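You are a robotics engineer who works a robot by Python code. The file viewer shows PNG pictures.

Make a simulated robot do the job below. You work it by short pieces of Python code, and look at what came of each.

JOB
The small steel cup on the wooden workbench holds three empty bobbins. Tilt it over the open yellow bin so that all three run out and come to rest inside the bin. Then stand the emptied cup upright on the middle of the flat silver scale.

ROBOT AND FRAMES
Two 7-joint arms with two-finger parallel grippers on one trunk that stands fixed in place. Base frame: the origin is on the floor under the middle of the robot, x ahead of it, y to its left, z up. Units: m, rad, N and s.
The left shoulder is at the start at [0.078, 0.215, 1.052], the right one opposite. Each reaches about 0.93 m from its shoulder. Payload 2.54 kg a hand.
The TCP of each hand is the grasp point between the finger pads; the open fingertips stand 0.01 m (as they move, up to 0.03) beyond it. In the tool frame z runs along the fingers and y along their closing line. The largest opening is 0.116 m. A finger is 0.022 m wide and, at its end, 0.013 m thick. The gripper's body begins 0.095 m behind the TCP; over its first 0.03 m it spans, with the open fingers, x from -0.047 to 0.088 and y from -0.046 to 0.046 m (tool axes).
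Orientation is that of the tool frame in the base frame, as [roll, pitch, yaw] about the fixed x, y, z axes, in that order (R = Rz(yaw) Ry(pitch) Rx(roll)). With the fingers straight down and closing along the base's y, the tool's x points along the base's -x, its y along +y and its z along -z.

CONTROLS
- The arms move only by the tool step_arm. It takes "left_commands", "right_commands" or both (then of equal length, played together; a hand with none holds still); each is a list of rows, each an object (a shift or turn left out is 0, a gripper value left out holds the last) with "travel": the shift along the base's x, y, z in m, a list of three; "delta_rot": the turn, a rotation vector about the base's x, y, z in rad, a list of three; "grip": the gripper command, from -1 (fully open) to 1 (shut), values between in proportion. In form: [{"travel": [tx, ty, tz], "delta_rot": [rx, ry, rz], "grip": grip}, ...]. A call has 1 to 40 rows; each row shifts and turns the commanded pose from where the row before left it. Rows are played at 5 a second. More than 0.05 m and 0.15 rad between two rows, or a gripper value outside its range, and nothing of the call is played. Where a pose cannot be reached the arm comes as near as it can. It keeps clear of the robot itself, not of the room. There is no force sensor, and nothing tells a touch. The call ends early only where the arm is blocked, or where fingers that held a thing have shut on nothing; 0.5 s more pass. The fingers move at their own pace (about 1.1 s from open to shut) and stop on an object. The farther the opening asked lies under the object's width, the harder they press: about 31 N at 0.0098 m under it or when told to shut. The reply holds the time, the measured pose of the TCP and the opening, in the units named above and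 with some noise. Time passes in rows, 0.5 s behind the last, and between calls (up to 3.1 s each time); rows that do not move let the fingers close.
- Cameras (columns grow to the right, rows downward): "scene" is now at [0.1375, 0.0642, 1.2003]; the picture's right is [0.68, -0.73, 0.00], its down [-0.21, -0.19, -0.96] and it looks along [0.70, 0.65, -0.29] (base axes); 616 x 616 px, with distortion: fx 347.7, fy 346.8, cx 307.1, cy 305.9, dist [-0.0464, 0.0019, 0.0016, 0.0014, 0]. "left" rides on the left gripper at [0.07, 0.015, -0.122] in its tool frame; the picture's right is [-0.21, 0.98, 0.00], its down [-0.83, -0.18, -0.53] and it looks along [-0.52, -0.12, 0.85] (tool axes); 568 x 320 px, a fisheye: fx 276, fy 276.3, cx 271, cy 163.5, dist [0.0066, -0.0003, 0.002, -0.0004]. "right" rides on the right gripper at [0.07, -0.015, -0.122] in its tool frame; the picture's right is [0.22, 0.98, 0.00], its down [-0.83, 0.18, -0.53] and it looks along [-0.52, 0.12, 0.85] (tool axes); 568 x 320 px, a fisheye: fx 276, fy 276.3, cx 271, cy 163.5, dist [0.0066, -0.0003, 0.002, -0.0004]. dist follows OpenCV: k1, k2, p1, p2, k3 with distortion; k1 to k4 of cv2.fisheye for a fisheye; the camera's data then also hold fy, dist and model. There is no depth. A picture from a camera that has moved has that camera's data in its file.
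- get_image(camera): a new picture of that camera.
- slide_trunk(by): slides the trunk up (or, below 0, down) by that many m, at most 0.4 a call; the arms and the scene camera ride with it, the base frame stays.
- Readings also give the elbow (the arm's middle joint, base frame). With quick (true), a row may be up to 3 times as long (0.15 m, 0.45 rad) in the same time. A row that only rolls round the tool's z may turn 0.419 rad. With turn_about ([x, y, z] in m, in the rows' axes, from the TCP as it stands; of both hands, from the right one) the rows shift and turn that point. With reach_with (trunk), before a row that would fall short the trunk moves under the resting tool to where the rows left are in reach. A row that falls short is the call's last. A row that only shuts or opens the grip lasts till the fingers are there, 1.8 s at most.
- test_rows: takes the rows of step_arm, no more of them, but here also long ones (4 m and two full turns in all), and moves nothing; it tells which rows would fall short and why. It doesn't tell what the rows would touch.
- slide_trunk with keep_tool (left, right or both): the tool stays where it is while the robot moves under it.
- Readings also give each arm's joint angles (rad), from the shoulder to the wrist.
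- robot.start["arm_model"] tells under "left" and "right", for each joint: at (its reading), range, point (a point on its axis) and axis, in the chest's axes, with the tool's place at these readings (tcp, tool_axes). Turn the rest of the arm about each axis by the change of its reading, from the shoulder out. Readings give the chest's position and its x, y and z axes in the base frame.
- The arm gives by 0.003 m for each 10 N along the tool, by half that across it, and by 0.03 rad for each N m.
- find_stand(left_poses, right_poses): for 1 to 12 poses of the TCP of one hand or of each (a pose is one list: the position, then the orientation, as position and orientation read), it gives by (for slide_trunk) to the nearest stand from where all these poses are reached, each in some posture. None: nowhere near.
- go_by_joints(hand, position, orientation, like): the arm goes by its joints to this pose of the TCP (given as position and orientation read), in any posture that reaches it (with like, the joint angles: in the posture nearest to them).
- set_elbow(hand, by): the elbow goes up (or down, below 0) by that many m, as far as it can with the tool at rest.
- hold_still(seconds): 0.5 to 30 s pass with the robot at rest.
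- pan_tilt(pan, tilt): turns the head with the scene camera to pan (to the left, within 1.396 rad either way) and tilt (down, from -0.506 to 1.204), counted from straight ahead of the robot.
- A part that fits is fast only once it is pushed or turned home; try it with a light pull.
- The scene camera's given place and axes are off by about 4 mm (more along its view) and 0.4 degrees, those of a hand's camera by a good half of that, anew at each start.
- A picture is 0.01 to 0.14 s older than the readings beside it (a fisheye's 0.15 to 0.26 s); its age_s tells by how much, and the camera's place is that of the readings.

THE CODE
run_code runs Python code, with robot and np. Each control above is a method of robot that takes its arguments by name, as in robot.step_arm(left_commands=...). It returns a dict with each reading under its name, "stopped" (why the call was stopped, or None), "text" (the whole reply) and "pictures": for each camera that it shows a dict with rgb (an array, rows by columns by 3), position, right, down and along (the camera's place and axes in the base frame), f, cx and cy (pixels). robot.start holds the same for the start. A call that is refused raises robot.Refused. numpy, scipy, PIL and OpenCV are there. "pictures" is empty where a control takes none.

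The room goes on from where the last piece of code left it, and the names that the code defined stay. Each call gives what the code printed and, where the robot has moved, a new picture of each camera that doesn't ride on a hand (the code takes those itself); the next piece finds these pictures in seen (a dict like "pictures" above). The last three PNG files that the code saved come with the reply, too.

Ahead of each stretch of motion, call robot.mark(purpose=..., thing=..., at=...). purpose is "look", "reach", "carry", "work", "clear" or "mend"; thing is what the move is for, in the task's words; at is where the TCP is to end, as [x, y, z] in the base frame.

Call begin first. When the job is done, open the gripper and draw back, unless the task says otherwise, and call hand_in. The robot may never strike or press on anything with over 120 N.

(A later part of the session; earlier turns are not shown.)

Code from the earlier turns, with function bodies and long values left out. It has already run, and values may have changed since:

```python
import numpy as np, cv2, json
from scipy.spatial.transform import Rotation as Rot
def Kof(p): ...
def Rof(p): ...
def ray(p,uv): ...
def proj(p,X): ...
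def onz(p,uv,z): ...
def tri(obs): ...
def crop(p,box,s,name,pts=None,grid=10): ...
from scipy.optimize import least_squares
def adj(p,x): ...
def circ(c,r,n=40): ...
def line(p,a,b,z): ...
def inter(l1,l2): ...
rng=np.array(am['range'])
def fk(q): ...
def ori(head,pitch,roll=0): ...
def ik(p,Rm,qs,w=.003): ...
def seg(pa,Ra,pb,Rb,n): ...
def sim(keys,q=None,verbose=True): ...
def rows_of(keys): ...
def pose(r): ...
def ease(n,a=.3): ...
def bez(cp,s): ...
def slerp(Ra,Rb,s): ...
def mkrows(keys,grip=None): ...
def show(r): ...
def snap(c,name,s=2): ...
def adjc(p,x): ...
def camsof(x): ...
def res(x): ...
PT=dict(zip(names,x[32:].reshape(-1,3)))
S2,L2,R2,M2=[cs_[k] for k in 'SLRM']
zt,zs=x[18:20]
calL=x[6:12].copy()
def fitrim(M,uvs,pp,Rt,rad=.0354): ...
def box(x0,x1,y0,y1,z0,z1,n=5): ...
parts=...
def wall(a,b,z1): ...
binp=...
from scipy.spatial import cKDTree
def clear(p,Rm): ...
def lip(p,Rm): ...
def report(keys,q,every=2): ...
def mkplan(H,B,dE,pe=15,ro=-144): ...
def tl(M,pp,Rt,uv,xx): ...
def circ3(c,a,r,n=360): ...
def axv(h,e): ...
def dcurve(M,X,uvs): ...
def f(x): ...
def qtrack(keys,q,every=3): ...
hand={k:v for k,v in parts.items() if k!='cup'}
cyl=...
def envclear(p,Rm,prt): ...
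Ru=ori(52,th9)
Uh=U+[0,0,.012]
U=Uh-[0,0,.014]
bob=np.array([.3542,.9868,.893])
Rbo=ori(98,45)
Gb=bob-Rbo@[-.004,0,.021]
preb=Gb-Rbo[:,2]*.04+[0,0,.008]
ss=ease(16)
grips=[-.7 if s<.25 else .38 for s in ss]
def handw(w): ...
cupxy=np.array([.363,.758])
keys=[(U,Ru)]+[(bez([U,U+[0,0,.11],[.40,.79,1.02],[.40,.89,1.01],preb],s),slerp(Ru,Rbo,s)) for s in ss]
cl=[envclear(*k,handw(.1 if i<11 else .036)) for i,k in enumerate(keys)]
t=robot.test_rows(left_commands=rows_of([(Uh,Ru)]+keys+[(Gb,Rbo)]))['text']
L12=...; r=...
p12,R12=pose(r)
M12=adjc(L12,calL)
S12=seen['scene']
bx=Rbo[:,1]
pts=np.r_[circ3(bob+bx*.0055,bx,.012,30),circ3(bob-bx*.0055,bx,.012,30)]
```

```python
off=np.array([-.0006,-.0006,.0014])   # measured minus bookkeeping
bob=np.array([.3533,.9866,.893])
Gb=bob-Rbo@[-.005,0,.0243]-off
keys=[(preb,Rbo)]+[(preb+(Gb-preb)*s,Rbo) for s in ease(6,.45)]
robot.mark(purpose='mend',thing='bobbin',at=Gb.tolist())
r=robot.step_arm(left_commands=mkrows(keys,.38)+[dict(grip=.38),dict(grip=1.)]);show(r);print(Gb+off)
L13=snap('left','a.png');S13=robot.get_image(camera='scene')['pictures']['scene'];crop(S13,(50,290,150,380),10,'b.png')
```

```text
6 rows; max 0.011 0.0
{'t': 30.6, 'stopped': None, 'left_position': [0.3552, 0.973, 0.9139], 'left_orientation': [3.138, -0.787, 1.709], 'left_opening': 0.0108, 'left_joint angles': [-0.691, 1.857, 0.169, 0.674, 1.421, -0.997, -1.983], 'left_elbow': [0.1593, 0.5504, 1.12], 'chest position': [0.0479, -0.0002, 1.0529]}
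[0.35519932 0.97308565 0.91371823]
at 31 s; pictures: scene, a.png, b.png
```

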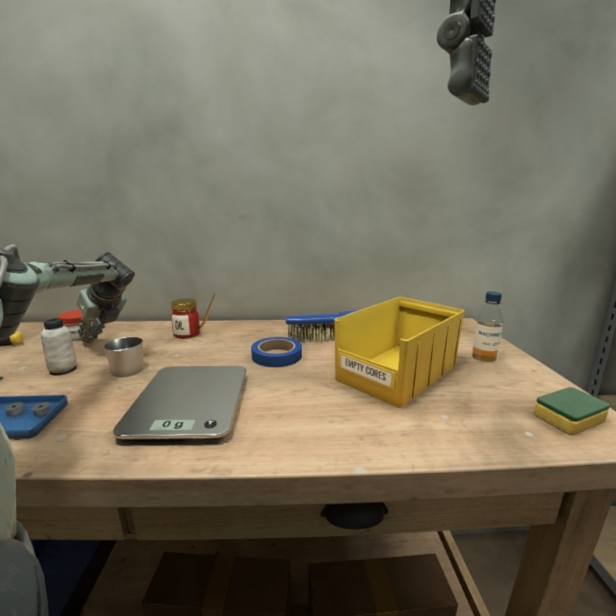

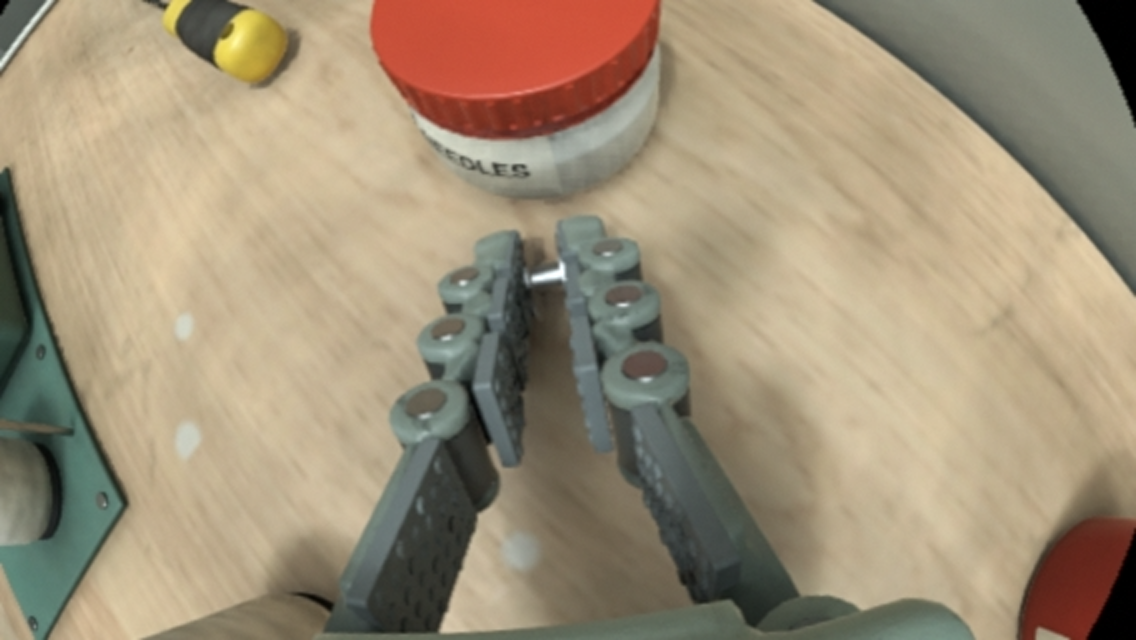

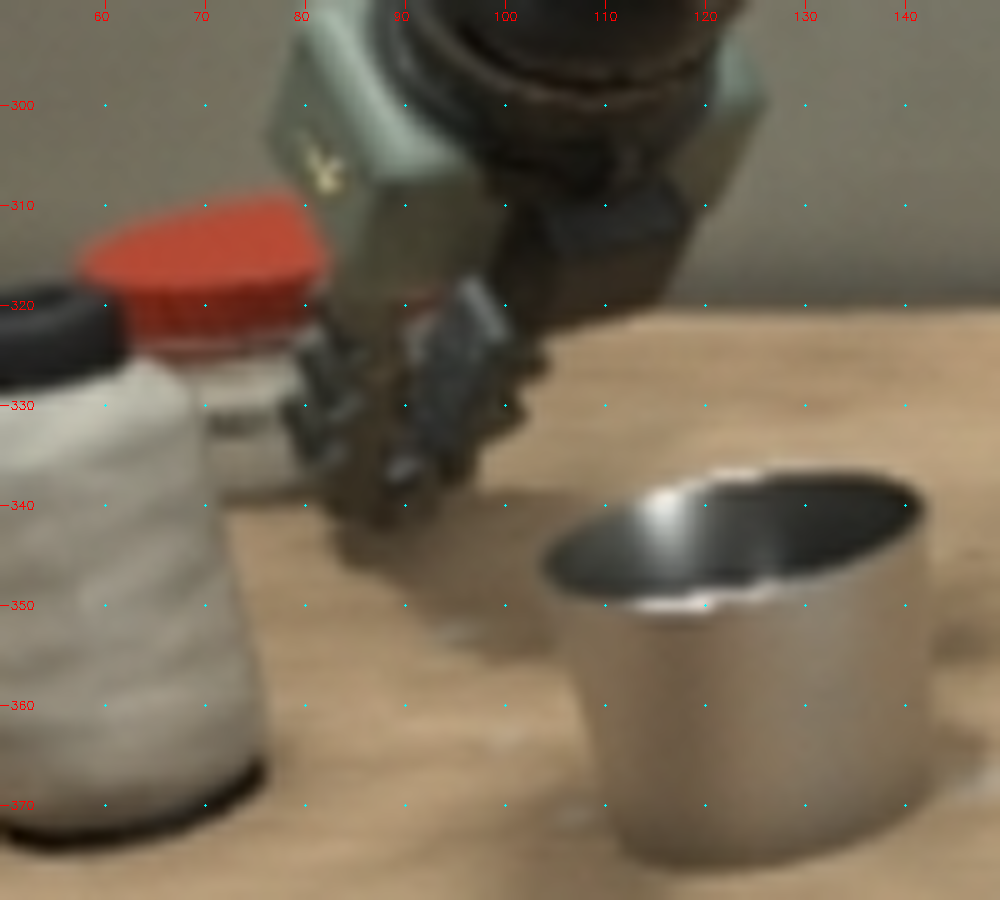

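```python
cupxy=np.array([.3615,.7575]);cyl[-1]=('cup',tuple(cupxy),.0355,.942)
bt=np.array([-.005,0,.0243]);Rd=ori(68,55)
Db=np.array([*cupxy,.938])+.004*np.array([np.cos(1.19),np.sin(1.19),0])
keys=[(Gb,Rbo)]
for s in ease(18):
    Rm=slerp(Rbo,Rd,s);b=bez([bob,bob+[.005,-.03,.08],[.385,.85,1.0],Db+[0,-.004,.075],Db+[0,0,.04],Db],s)
    keys.append((b-Rm@bt-off,Rm))
D=keys[-1][0]
hb=handw(.011);hb['f1']=box(-.012,.012,.005,.026,-.1,.03,8);hb['f2']=box(-.012,.012,-.026,-.005,-.1,.03,8);hb['bob']=circ3(bt,np.array([0,1.,0]),.0125,20)
cl=[envclear(k[0]+off,k[1],hb) for k in keys]
for k,c_ in zip(keys,cl): print((k[0]+off+k[1]@bt).round(3),c_)
rimc=cKDTree(circ([*cupxy,.942],.035,120))
dr=min(rimc.query(k[0]+off+np.vstack(list(hb.values()))@k[1].T)[0].min() for k in keys);print('rim',dr)
rows=mkrows(keys);t=robot.test_rows(left_commands=rows)['text'];print(t)
if 'every row' in t and dr>.005:
    robot.mark(purpose='mend',thing='bobbin',at=D.tolist())
    r=robot.step_arm(left_commands=rows);show(r);print(D+off)
    L14=snap('left','a.png');S14=robot.get_image(camera='scene')['pictures']['scene'];crop(S14,(70,290,170,385),10,'b.png')
```

```text
[0.353 0.987 0.893] (np.float64(-0.001), 'bob', 'bench')
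[0.354 0.985 0.897] (np.float64(0.003), 'bob', 'bench')
[0.355 0.979 0.908] (np.float64(0.015), 'bob', 'bench')
[0.357 0.968 0.924] (np.float64(0.029), 'body', 'spool')
[0.36  0.951 0.942] (np.float64(0.04), 'body', 'spool')
[0.363 0.927 0.958] (np.float64(0.051), 'f2', 'spool')
[0.366 0.901 0.971] (np.float64(0.049), 'f2', 'spool')
[0.368 0.875 0.981] (np.float64(0.048), 'f2', 'spool')
[0.369 0.849 0.988] (np.float64(0.049), 'f2', 'spool')
[0.369 0.825 0.991] (np.float64(0.047), 'bob', 'cup')
[0.368 0.805 0.992] (np.float64(0.039), 'bob', 'cup')
[0.367 0.788 0.989] (np.float64(0.035), 'bob', 'cup')
[0.366 0.776 0.983] (np.float64(0.029), 'bob', 'cup')
[0.364 0.768 0.975] (np.float64(0.021), 'bob', 'cup')
[0.363 0.763 0.965] (np.float64(0.011), 'bob', 'cup')
[0.363 0.762 0.955] (np.float64(0.0), 'bob', 'cup')
[0.363 0.761 0.946] (np.float64(0.0), 'bob', 'cup')
[0.363 0.761 0.94 ] (np.float64(0.0), 'bob', 'cup')
[0.363 0.761 0.938] (np.float64(0.0), 'bob', 'cup')
rim 0.0018831204146131273
18 rows; max 0.029 0.039
every row is in reach
at 31 s; pictures: scene
```

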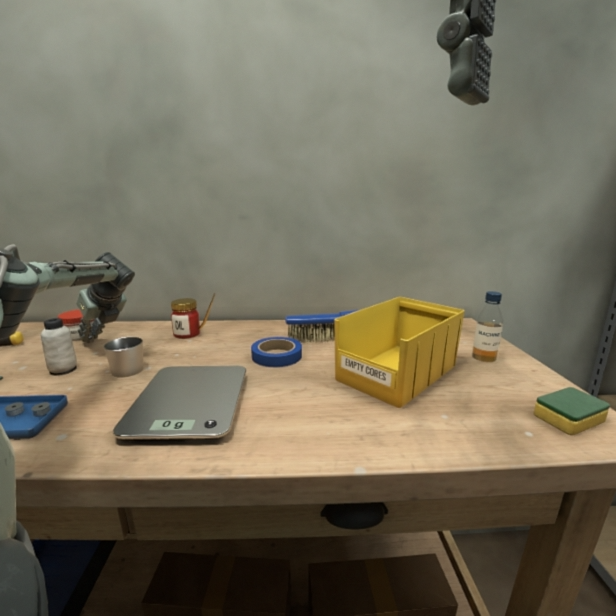

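```python
Db=np.array([*cupxy,.938])-.002*np.array([np.cos(1.19),np.sin(1.19),0])
keys=[(Gb,Rbo)]
for s in ease(18):
    Rm=slerp(Rbo,Rd,s);b=bez([bob,bob+[.005,-.03,.08],[.385,.85,1.0],Db+[0,-.004,.075],Db+[0,0,.04],Db],s)
    keys.append((b-Rm@bt-off,Rm))
D=keys[-1][0]
def fing2(w):
    a=np.r_[box(-.011,.011,w/2,w/2+.013,.012,.03),box(-.013,.013,w/2,w/2+.021,-.05,.012,8)];return np.r_[a,a*[1,-1,1]]
dr=min(rimc.query(k[0]+off+np.r_[fing2(.011),hb['bob']]@k[1].T)[0].min() for k in keys);print('rim',dr,rimc.query(D+off+fing2(.02)@Rd.T)[0].min())
rows=mkrows(keys);t=robot.test_rows(left_commands=rows)['text'];print(t)
if 'every row' in t and dr>.005:
    robot.mark(purpose='mend',thing='bobbin',at=D.tolist())
    r=robot.step_arm(left_commands=rows);show(r);print(D+off)
    L14=snap('left','a.png');S14=robot.get_image(camera='scene')['pictures']['scene'];crop(S14,(70,290,170,385),10,'b.png')
```

```text
rim 0.004512087624626529 0.001576444722295855
18 rows; max 0.03 0.039
every row is in reach
at 31 s; pictures: scene
```

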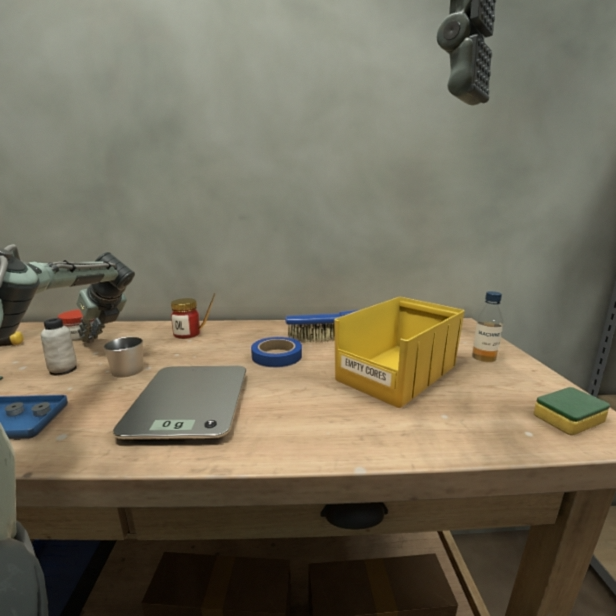

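```python
Rd=ori(68,62);hd=np.array([np.cos(1.187),np.sin(1.187),0])
best=max((rimc.query(np.array([*cupxy,.940])+f_*hd-Rd@bt+np.r_[fing2(.019),hb['bob']]@Rd.T)[0].min(),f_) for f_ in np.arange(-.006,.013,.001));print(best)
Db=np.array([*cupxy,.940])+best[1]*hd
keys=[(Gb,Rbo)]
for s in ease(18):
    Rm=slerp(Rbo,Rd,s);b=bez([bob,bob+[.005,-.03,.08],[.385,.85,1.0],Db+[0,-.004,.075],Db+[0,0,.04],Db],s)
    keys.append((b-Rm@bt-off,Rm))
D=keys[-1][0]
dr=min(rimc.query(k[0]+off+np.r_[fing2(.011),hb['bob']]@k[1].T)[0].min() for k in keys);print('rim',dr)
rows=mkrows(keys);t=robot.test_rows(left_commands=rows)['text'];print(t)
if 'every row' in t and dr>.005:
    robot.mark(purpose='mend',thing='bobbin',at=D.tolist())
    r=robot.step_arm(left_commands=rows);show(r);print(D+off)
    L14=snap('left','a.png');S14=robot.get_image(camera='scene')['pictures']['scene'];crop(S14,(70,290,170,385),10,'b.png')
```

```text
(np.float64(0.005698285759031321), np.float64(0.002))
rim 0.00816323101957631
18 rows; max 0.029 0.043
every row is in reach
{'t': 34.6, 'stopped': None, 'left_position': [0.3598, 0.7524, 0.9621], 'left_orientation': [3.138, -0.489, 1.184], 'left_opening': 0.0108, 'left_joint angles': [0.731, 2.018, -0.777, 1.597, 1.506, -1.271, -2.18], 'left_elbow': [-0.0048, 0.5361, 1.1658], 'chest position': [0.0479, -0.0002, 1.0526]}
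[0.3596291  0.75287031 0.96380298]
at 35 s; pictures: scene, a.png, b.png
```

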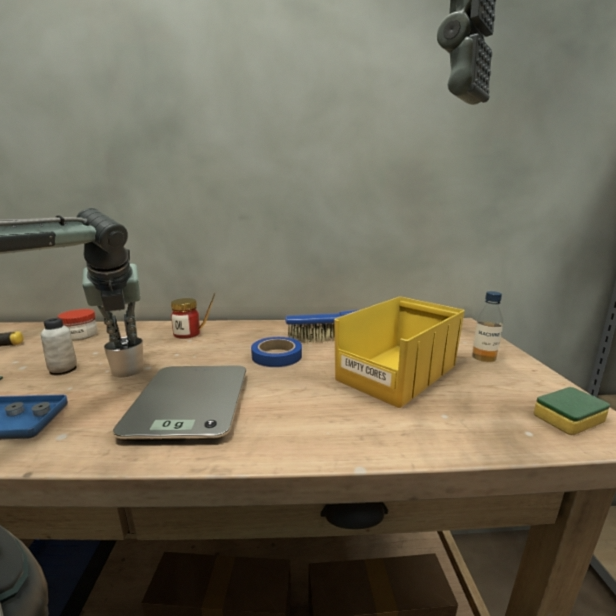

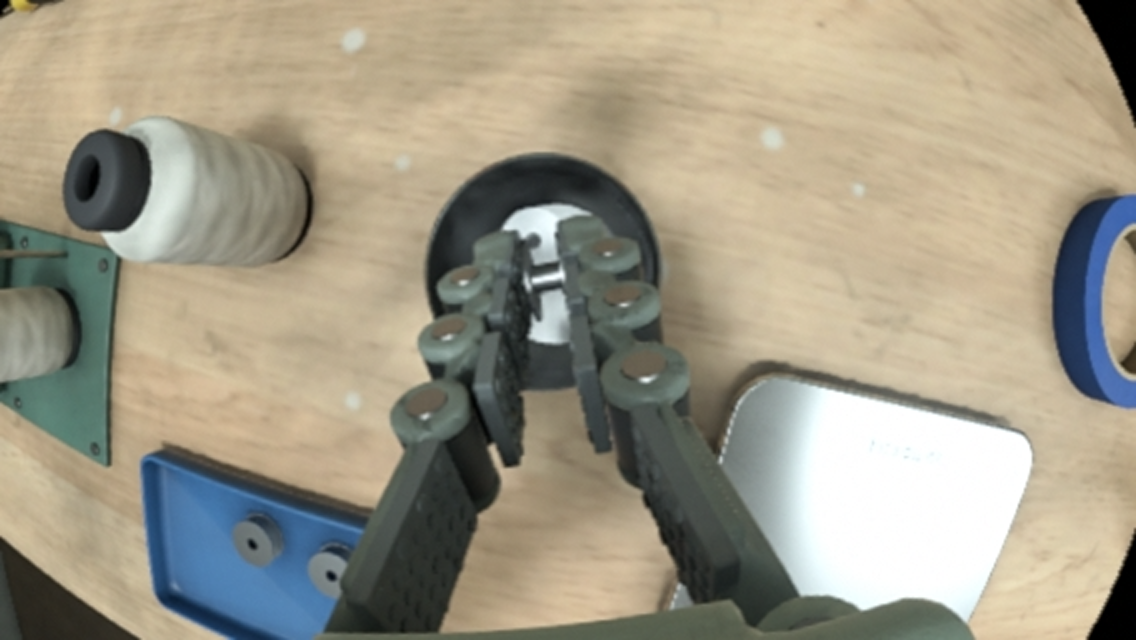

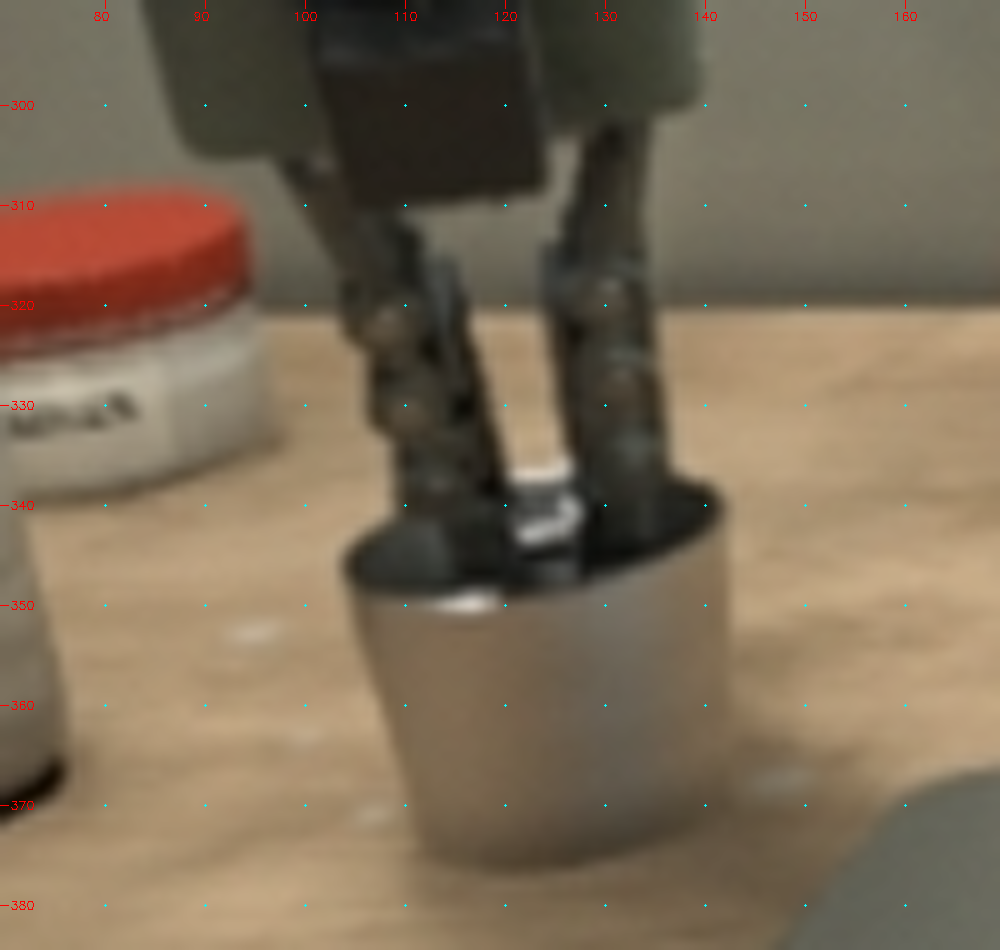

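```python
p14,R14=pose(r);M14=adjc(L14,calL)
Rg=ori(54,20);G=np.array([*cupxy,.9155])-.003*Rg[:,2]
pre=G+np.array([-.012,-.016,.064]);Rp=ori(58,33)
ss=ease(9,.4)
keys=[(D,Rd)]+[(bez([D,D+[0,0,.035],pre+[0,0,.012],pre],s),slerp(Rd,Rp,s**1.4)) for s in ss]
rows=mkrows(keys)
for i,w in enumerate(rows): w['grip']=.655 if i<2 else -.76
print([ (k[0]+fing2(.02)@k[1].T)[:,2].min().round(3) for k in keys])
robot.mark(purpose='mend',thing='bobbin',at=D.tolist())
r=robot.step_arm(left_commands=[dict(grip=.655)]);show(r)
La=snap('left','a.png')
if r['left_opening']>.016:
    robot.mark(purpose='reach',thing='small steel cup',at=G.tolist())
    r=robot.step_arm(left_commands=rows);show(r);print(pre)
    L15=snap('left','b.png');p15,R15=pose(r);M15=adjc(L15,calL)
    crop(M15,(190,100,380,280),6,'c.png',proj(M15,circ([*cupxy,.942],.0354)))
```

```text
9 rows; max 0.009 0.098
[np.float64(0.931), np.float64(0.934), np.float64(0.942), np.float64(0.951), np.float64(0.957), np.float64(0.959), np.float64(0.959), np.float64(0.957), np.float64(0.956), np.float64(0.955)]
{'t': 35.3, 'stopped': None, 'left_position': [0.3595, 0.7521, 0.9636], 'left_orientation': [3.138, -0.489, 1.184], 'left_opening': 0.0204, 'left_joint angles': [0.733, 2.019, -0.775, 1.595, 1.506, -1.272, -2.182], 'left_elbow': [-0.0048, 0.5361, 1.1658], 'chest position': [0.0479, -0.0002, 1.0526]}
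{'t': 37.8, 'stopped': None, 'left_position': [0.3483, 0.7384, 0.9811], 'left_orientation': [3.137, -0.998, 1.017], 'left_opening': 0.1019, 'left_joint angles': [0.932, 2.248, -1.124, 2.037, 0.876, -0.845, -1.772], 'left_elbow': [-0.0809, 0.4981, 1.1798], 'chest position': [0.0479, -0.0003, 1.0526]}
[0.34784299 0.73921932 0.98052606]
at 38 s; pictures: scene, a.png, b.png, c.png
```

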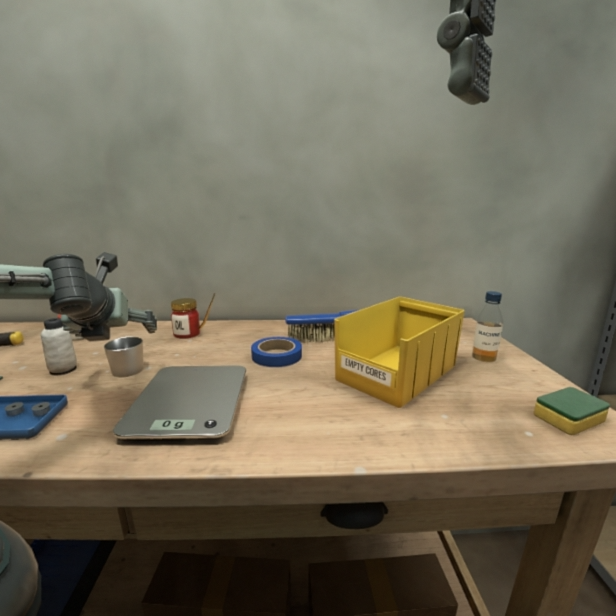

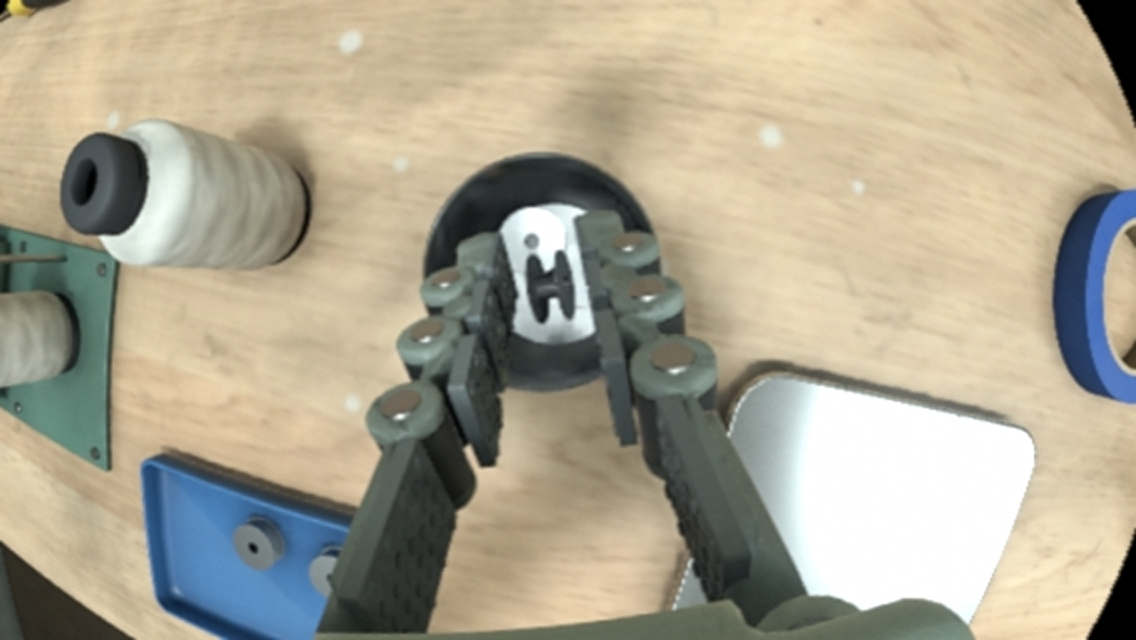

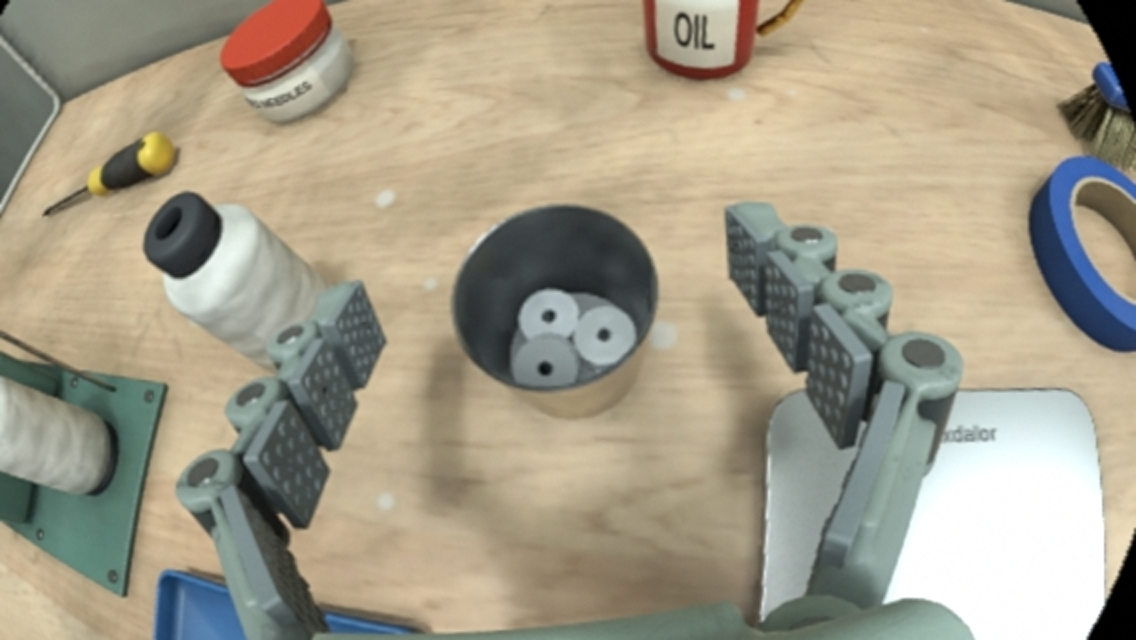

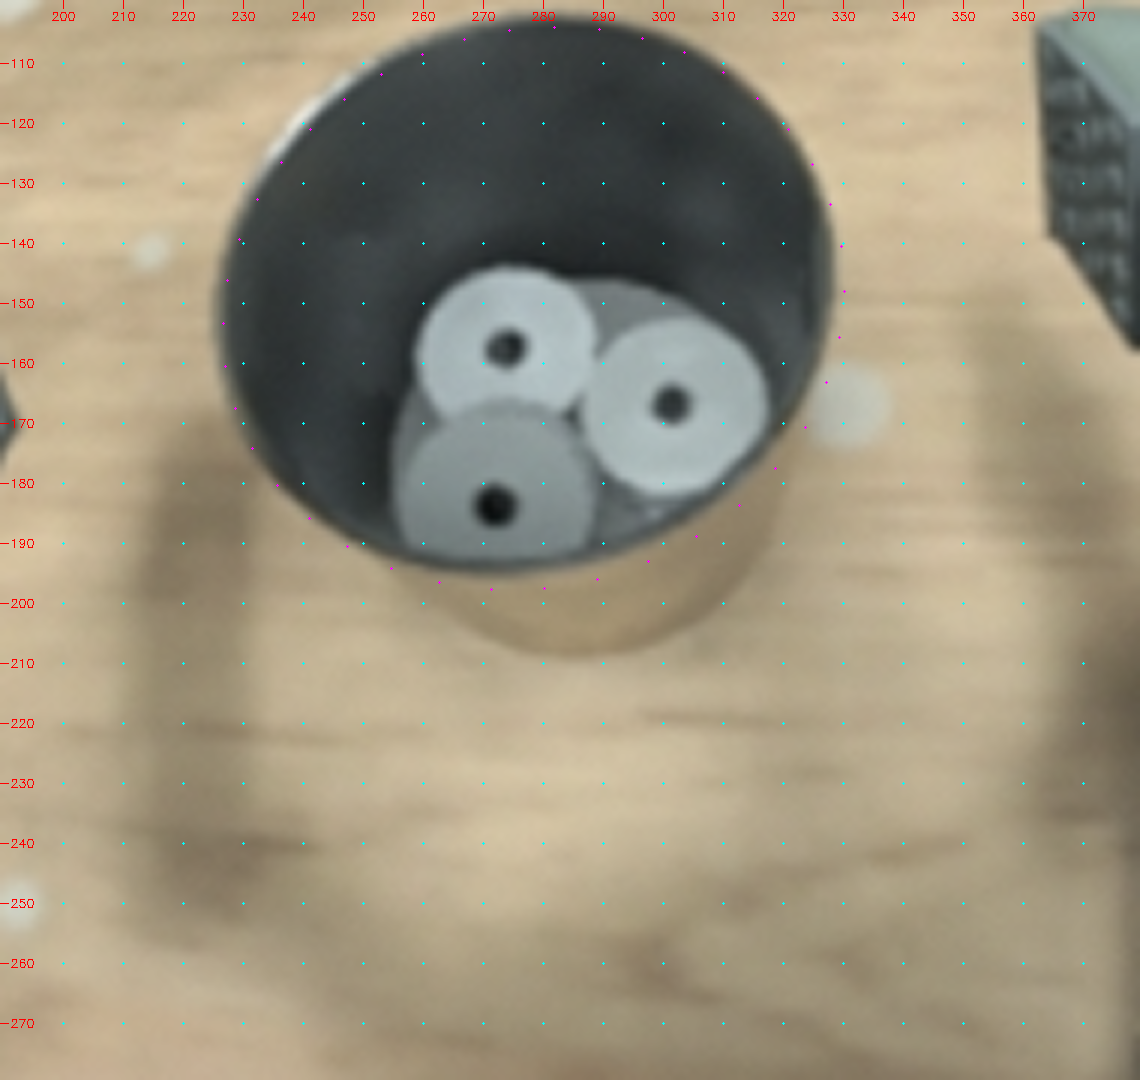

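```python
cupxy=np.array([.3615,.7585]);G=np.array([*cupxy,.9145])-.001*Rg[:,2]
keys=[(pre,Rp)]+[(bez([pre,G+[-.004,-.005,.02],G],s),slerp(Rp,Rg,s)) for s in ease(7,.45)]
print(min(envclear(*k,handw(.102)) for k in keys))
robot.mark(purpose='reach',thing='small steel cup',at=G.tolist())
r=robot.step_arm(left_commands=mkrows(keys,-.76)+[dict(grip=-.76),dict(grip=0.)]);show(r);print(G)
L16=snap('left','a.png');p16,R16=pose(r);M16=adjc(L16,calL)
crop(M16,(170,50,370,245),5,'c.png',proj(M16,np.r_[circ([*cupxy,.942],.0354),circ([*cupxy,zt+.001],.0295)]))
```

```text
(np.float64(0.014), 'f1', 'bench')
7 rows; max 0.016 0.05
{'t': 40.4, 'stopped': None, 'left_position': [0.3605, 0.7556, 0.9161], 'left_orientation': [3.141, -1.22, 0.945], 'left_opening': 0.0666, 'left_joint angles': [1.136, 2.143, -1.529, 2.033, 0.175, -0.768, -1.36], 'left_elbow': [-0.0803, 0.5166, 1.1221], 'chest position': [0.0479, -0.0003, 1.0526]}
[0.36094766 0.75773977 0.91484202]
at 40 s; pictures: scene, a.png, c.png
```

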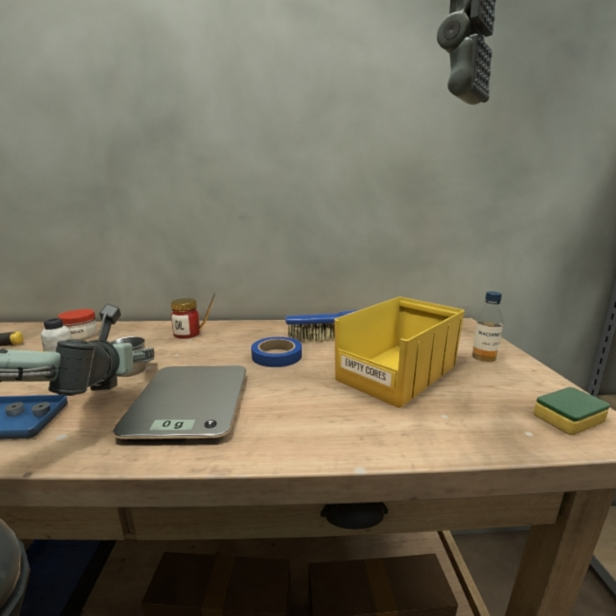

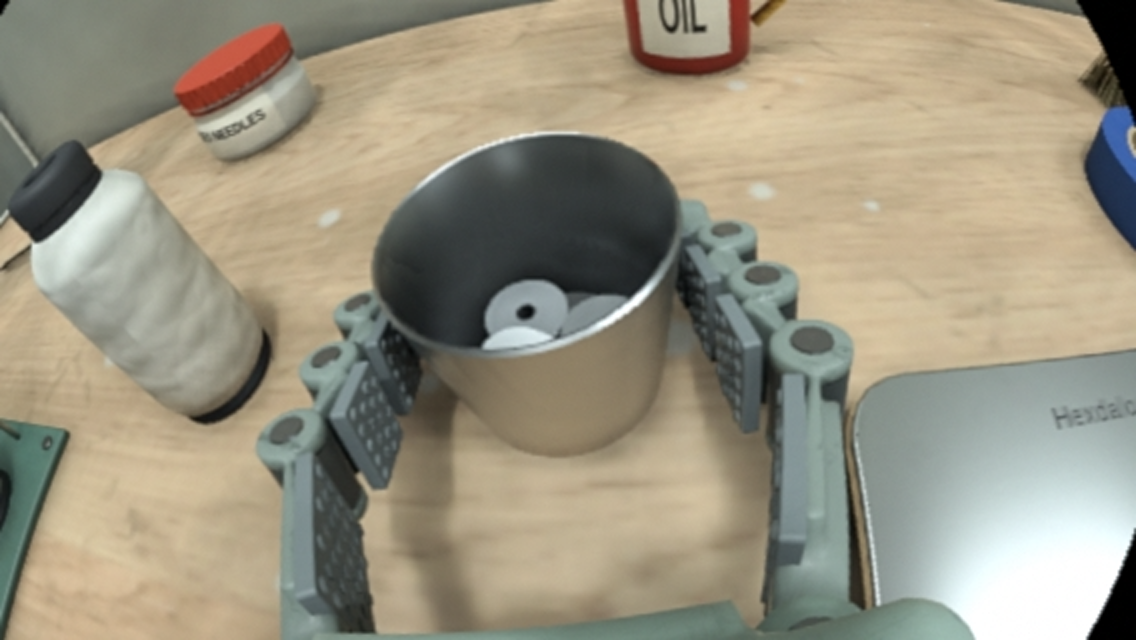

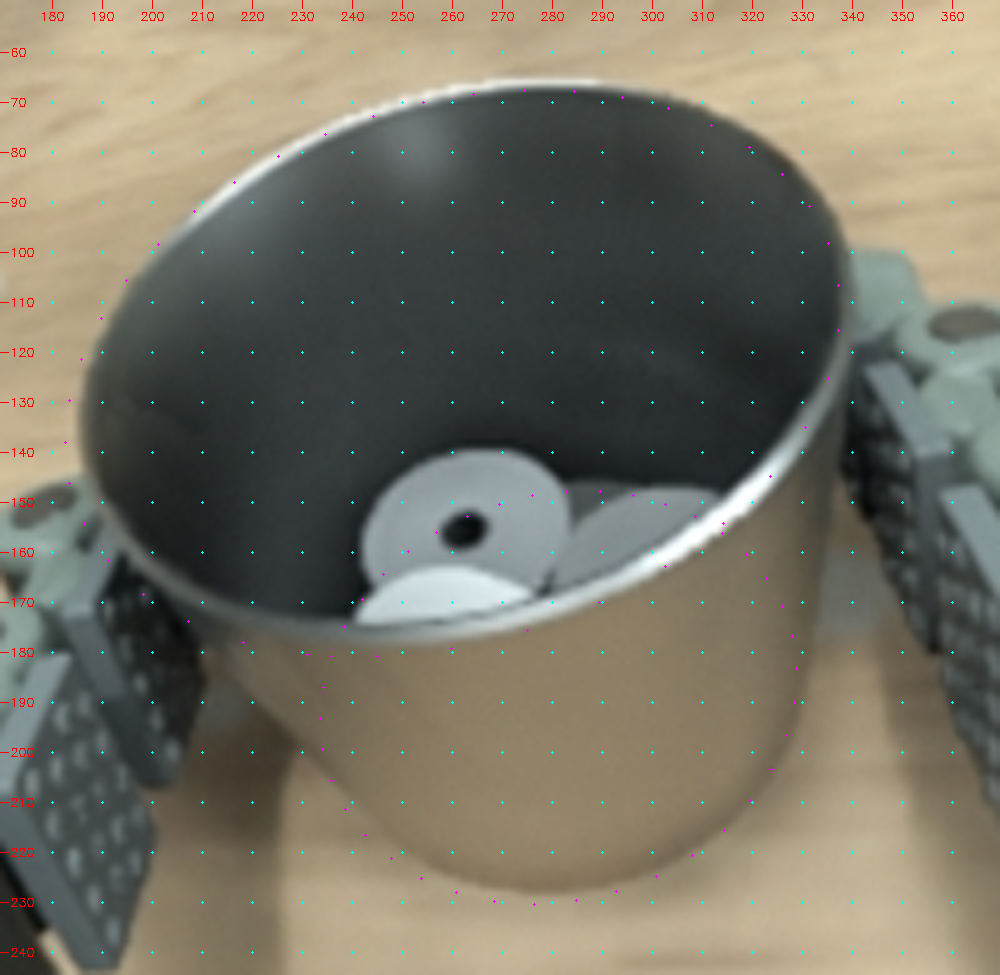

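```python
cw=np.array([.3625,.7585,.942]);rc=(cw-p16)@R16;ca=R16[2].copy();th=np.degrees(np.arctan2(-ca[2],ca[0]));print(rc,ca,th)
parts['cup']=(np.r_[circ(cw,.036),circ([cw[0],cw[1],zt],.03)]-p16)@R16
cyl.pop()
H=3;B=np.array([.715,.328,1.072]);pe=17
ro=-np.degrees(np.arccos((np.cos(np.radians(127))+ca[2]*np.sin(np.radians(pe)))/(ca[0]*np.cos(np.radians(pe)))));print(ro)
Rb=ori(H,20)
def pour(s): return B+np.array([0,.03*s*s,-.034*s]), ori(H,20+(pe-20)*s,ro*s)
carry=[(G,Rg)]+[(bez([G,G+[0,0,.11],[.50,.60,1.10],B],s),slerp(Rg,Rb,s*s*(2-s))) for s in ease(28,.35)]
print(min((clear(*k) for k in carry),key=lambda a:a[1]),[envclear(*k,parts) for k in carry[2:14:2]])
qb=report(carry,np.array(r['left_joint angles']),7)
qe=report([pour(s) for s in np.linspace(0,1,21)],qb)
rows=mkrows(carry)
print(robot.test_rows(left_commands=rows_of(carry+[pour(s) for s in np.linspace(0,1,13)[1:]]))['text'])
```

```text
[ 2.55329685e-02 -7.43457652e-05 -5.59303062e-03] [ 9.39099356e-01  2.03662873e-04 -3.43645686e-01] 20.099145746780138
-141.4440934754172
('cup', np.float64(0.035)) [(np.float64(0.004), 'cup', 'bench'), (np.float64(0.018), 'cup', 'bench'), (np.float64(0.039), 'cup', 'bench'), (np.float64(0.052), 'cup', 'scale'), (np.float64(0.07), 'cup', 'scale'), (np.float64(0.092), 'cup', 'scale')]
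0 [0.361 0.758 0.915] [ 1.14  2.14 -1.54  2.03  0.16 -0.76 -1.35] dq0.01 e0.000 tilt 0 dir -119 lip [0.346 0.73  0.941] ('f1', np.float64(0.344))
7 [0.373 0.744 0.967] [ 1.07  2.19 -1.35  2.06  0.35 -0.72 -1.49] dq0.04 e0.000 tilt 0 dir -122 lip [0.356 0.717 0.993] ('f1', np.float64(0.331))
14 [0.457 0.645 1.045] [ 0.89  2.18 -0.97  2.13  0.67 -0.64 -1.74] dq0.06 e0.000 tilt 0 dir -138 lip [0.434 0.623 1.071] ('f1', np.float64(0.212))
21 [0.613 0.456 1.078] [ 0.76  1.47 -0.39  2.07  0.81 -1.05 -2.26] dq0.23 e0.000 tilt 0 dir -160 lip [0.583 0.445 1.104] ('cup', np.float64(0.036))
28 [0.715 0.328 1.072] [ 1.06  0.95 -0.6   1.88  0.63 -1.21 -2.46] dq0.01 e0.000 tilt 0 dir -170 lip [0.684 0.322 1.098] ('cup', np.float64(0.036))
0 [0.715 0.328 1.072] [ 1.06  0.95 -0.6   1.88  0.63 -1.21 -2.46] dq0.00 e0.000 tilt 0 dir -170 lip [0.684 0.322 1.098] ('cup', np.float64(0.036))
2 [0.715 0.328 1.069] [ 1.01  0.92 -0.53  1.88  0.6  -1.22 -2.24] dq0.11 e0.000 tilt 13 dir 97 lip [0.713 0.369 1.086] ('cup', np.float64(0.036))
4 [0.715 0.329 1.065] [ 0.96  0.88 -0.46  1.89  0.57 -1.24 -2.04] dq0.10 e0.000 tilt 27 dir 99 lip [0.711 0.373 1.072] ('cup', np.float64(0.038))
6 [0.715 0.331 1.062] [ 0.91  0.83 -0.39  1.89  0.54 -1.25 -1.84] dq0.10 e0.000 tilt 40 dir 102 lip [0.709 0.375 1.059] ('cup', np.float64(0.036))
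8 [0.715 0.333 1.058] [ 0.86  0.78 -0.31  1.89  0.51 -1.27 -1.65] dq0.09 e0.000 tilt 53 dir 104 lip [0.708 0.375 1.045] ('cup', np.float64(0.034))
10 [0.715 0.336 1.055] [ 0.82  0.72 -0.24  1.89  0.48 -1.29 -1.47] dq0.09 e0.000 tilt 66 dir 107 lip [0.707 0.373 1.032] ('cup', np.float64(0.031))
12 [0.715 0.339 1.052] [ 0.78  0.65 -0.16  1.9   0.45 -1.31 -1.3 ] dq0.09 e0.000 tilt 79 dir 111 lip [0.707 0.37  1.021] ('body', np.float64(0.029))
14 [0.715 0.343 1.048] [ 0.76  0.57 -0.09  1.9   0.42 -1.32 -1.13] dq0.08 e0.000 tilt 92 dir 115 lip [0.708 0.366 1.011] ('f2', np.float64(0.024))
16 [0.715 0.347 1.045] [ 0.74  0.5  -0.01  1.9   0.38 -1.34 -0.97] dq0.08 e0.000 tilt 104 dir 120 lip [0.71  0.363 1.003] ('f2', np.float64(0.023))
18 [0.715 0.352 1.041] [ 0.72  0.42  0.06  1.89  0.35 -1.35 -0.82] dq0.08 e0.000 tilt 116 dir 127 lip [0.713 0.359 0.996] ('cam', np.float64(0.021))
20 [0.715 0.358 1.038] [ 0.72  0.34  0.14  1.89  0.32 -1.36 -0.66] dq0.08 e0.000 tilt 127 dir 136 lip [0.718 0.358 0.992] ('cam', np.float64(0.019))
28 rows; max 0.039 0.057
every row is in reach
at 40 s; pictures: scene
```

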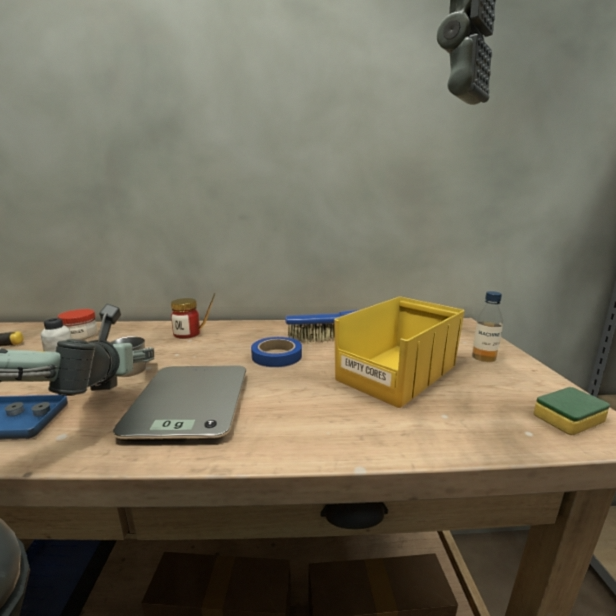

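```python
qc=np.array(r['left_joint angles'])
def elbow_to(q,z):
    p,Rm,_=fk(q);z0=fk(q)[2][3][2]
    for zz in np.linspace(z0,z,8)[1:]:
        qs=q.copy()
        def f(q):
            a,b,pp=fk(q);return np.r_[a-p,.2*Rot.from_matrix(b@Rm.T).as_rotvec(),pp[3][2]-zz,1e-4*(q-qs)]
        q=least_squares(f,np.clip(q,rng[:,0]+1e-3,rng[:,1]-1e-3),bounds=(rng[:,0],rng[:,1])).x
    return q
for dz in (0,.06,.1,.14):
    q=elbow_to(qc,1.122+dz);print('dz',dz,q.round(2))
    qtrack(carry+[pour(s) for s in np.linspace(0,1,15)[1:]],q,7)
```

```text
dz 0 [ 1.16  2.14 -1.54  2.03  0.18 -0.77 -1.38]
0 [0.361 0.758 0.915] [ 1.17  2.14 -1.55  2.03  0.17 -0.76 -1.38] elb [-0.08  0.52  1.12] dq0.01 e0.000
7 [0.373 0.744 0.967] [ 1.09  2.19 -1.37  2.06  0.36 -0.73 -1.52] elb [-0.09  0.51  1.14] dq0.04 e0.000
14 [0.457 0.645 1.045] [ 0.93  2.17 -0.98  2.13  0.68 -0.66 -1.78] elb [-0.06  0.51  1.17] dq0.06 e0.000
21 [0.613 0.456 1.078] [ 0.83  1.49 -0.46  2.07  0.81 -1.04 -2.25] elb [0.12 0.56 1.04] dq0.19 e0.000
28 [0.715 0.328 1.072] [ 1.09  0.97 -0.64  1.88  0.64 -1.19 -2.44] elb [0.27 0.5  0.97] dq0.01 e0.000
35 [0.715 0.336 1.055] [ 0.83  0.75 -0.28  1.89  0.5  -1.27 -1.43] elb [0.28 0.45 0.89] dq0.13 e0.000
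42 [0.715 0.358 1.038] [ 0.71  0.39  0.1   1.89  0.34 -1.35 -0.62] elb [0.3  0.35 0.82] dq0.11 e0.000
dz 0.06 [ 0.8   2.17 -1.37  2.03  0.09 -0.74 -1.08]
0 [0.361 0.758 0.915] [ 0.8   2.16 -1.38  2.03  0.07 -0.74 -1.07] elb [-0.05  0.52  1.18] dq0.01 e0.000
7 [0.373 0.744 0.967] [ 0.73  2.25 -1.22  2.06  0.22 -0.66 -1.17] elb [-0.06  0.5   1.21] dq0.04 e0.000
14 [0.457 0.645 1.045] [ 0.55  2.35 -0.87  2.13  0.44 -0.49 -1.3 ] elb [-0.03  0.47  1.26] dq0.06 e0.000
21 [0.613 0.456 1.078] [ 0.03  2.31 -0.18  2.07  0.58 -0.46 -1.32] elb [0.09 0.48 1.29] dq0.12 e0.000
28 [0.715 0.328 1.072] [-0.42  2.46  0.25  1.88  0.57 -0.46 -1.21] elb [0.21 0.43 1.3 ] dq0.01 e0.000
35 [0.715 0.336 1.055] [-0.67  2.13  0.66  1.89  0.63 -0.66 -0.39] elb [0.21 0.51 1.2 ] dq0.14 e0.000
42 [0.715 0.358 1.038] [-0.96  1.96  0.99  1.89  0.57 -0.71  0.66] elb [0.21 0.53 1.13] dq0.16 e0.000
dz 0.1 [ 0.53  2.21 -1.25  2.03  0.   -0.74 -0.84]
0 [0.361 0.758 0.915] [ 0.54  2.2  -1.26  2.03 -0.01 -0.73 -0.84] elb [-0.01  0.51  1.22] dq0.01 e0.000
7 [0.373 0.744 0.967] [ 0.5   2.32 -1.15  2.06  0.1  -0.64 -0.89] elb [-0.02  0.48  1.25] dq0.03 e0.000
14 [0.457 0.645 1.045] [ 0.39  2.45 -0.85  2.13  0.22 -0.44 -0.95] elb [-0.01  0.45  1.3 ] dq0.06 e0.000
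21 [0.613 0.456 1.078] [-0.02  2.48 -0.26  2.07  0.32 -0.39 -0.93] elb [0.1  0.43 1.33] dq0.10 e0.000
28 [0.715 0.328 1.072] [-0.39  2.57  0.15  1.88  0.43 -0.41 -0.97] elb [0.21 0.4  1.32] dq0.01 e0.000
35 [0.715 0.336 1.055] [-0.59  2.19  0.53  1.89  0.59 -0.62 -0.28] elb [0.21 0.49 1.22] dq0.12 e0.000
42 [0.715 0.358 1.038] [-0.89  1.98  0.9   1.89  0.56 -0.69  0.71] elb [0.21 0.53 1.14] dq0.15 e0.000
dz 0.14 [ 0.24  2.28 -1.15  2.03 -0.1  -0.75 -0.55]
0 [0.361 0.758 0.915] [ 0.25  2.27 -1.16  2.03 -0.11 -0.74 -0.54] elb [0.03 0.49 1.26] dq0.01 e0.000
7 [0.373 0.744 0.967] [ 0.26  2.4  -1.1   2.06 -0.06 -0.63 -0.56] elb [0.02 0.46 1.29] dq0.03 e0.000
14 [0.457 0.645 1.045] [ 0.25  2.55 -0.85  2.13 -0.04 -0.42 -0.58] elb [0.02 0.42 1.33] dq0.05 e0.000
21 [0.613 0.456 1.078] [-0.05  2.57 -0.3   2.07  0.14 -0.36 -0.68] elb [0.11 0.41 1.34] dq0.10 e0.000
28 [0.715 0.328 1.072] [-0.39  2.57  0.15  1.88  0.43 -0.41 -0.97] elb [0.21 0.4  1.32] dq0.01 e0.000
35 [0.715 0.336 1.055] [-0.59  2.19  0.53  1.89  0.59 -0.62 -0.28] elb [0.21 0.49 1.22] dq0.12 e0.000
42 [0.715 0.358 1.038] [-0.89  1.98  0.9   1.89  0.56 -0.69  0.71] elb [0.21 0.53 1.14] dq0.15 e0.000
at 40 s; pictures: none, as the robot has not moved
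```

```python
robot.mark(purpose='carry',thing='small steel cup',at=B.tolist())
r=robot.set_elbow(hand='left',by=.09);show(r)
pc,Rc=pose(r)
t=robot.test_rows(left_commands=rows_of(carry+[pour(s) for s in np.linspace(0,1,13)[1:]]))['text'];print(t)
if 'every row' in t and r['left_opening']>.063 and r['stopped'] is None:
    r=robot.step_arm(left_commands=rows);show(r);print(B,Rot.from_matrix(Rb).as_euler('xyz'))
L17=snap('left','a.png');S17=snap('scene','b.png')
M17=adjc(L17,calL);p17,R17=pose(r)
crop(M17,(0,0,568,320),2,'a.png',proj(M17,np.r_[binp[binp[:,2]>1.0065],p17+parts['cup'][:40]@R17.T]),grid=0)
```

```text
{'t': 41.8, 'stopped': None, 'left_position': [0.3607, 0.7558, 0.9161], 'left_orientation': [3.141, -1.22, 0.945], 'left_opening': 0.0666, 'left_joint angles': [0.593, 2.194, -1.279, 2.033, 0.019, -0.738, -0.895], 'left_elbow': [-0.0223, 0.51, 1.2115], 'chest position': [0.048, -0.0003, 1.0535]}
every row is in reach
{'t': 47.8, 'stopped': None, 'left_position': [0.7155, 0.3249, 1.0737], 'left_orientation': [-3.132, -1.222, 0.045], 'left_opening': 0.0666, 'left_joint angles': [-0.469, 2.358, 0.372, 1.876, 0.667, -0.534, -1.403], 'left_elbow': [0.2104, 0.4582, 1.2704], 'chest position': [0.048, -0.0, 1.0526]}
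[0.715 0.328 1.072] [ 3.14159265 -1.22173048  0.05235988]
at 48 s; pictures: scene, b.png, a.png
```

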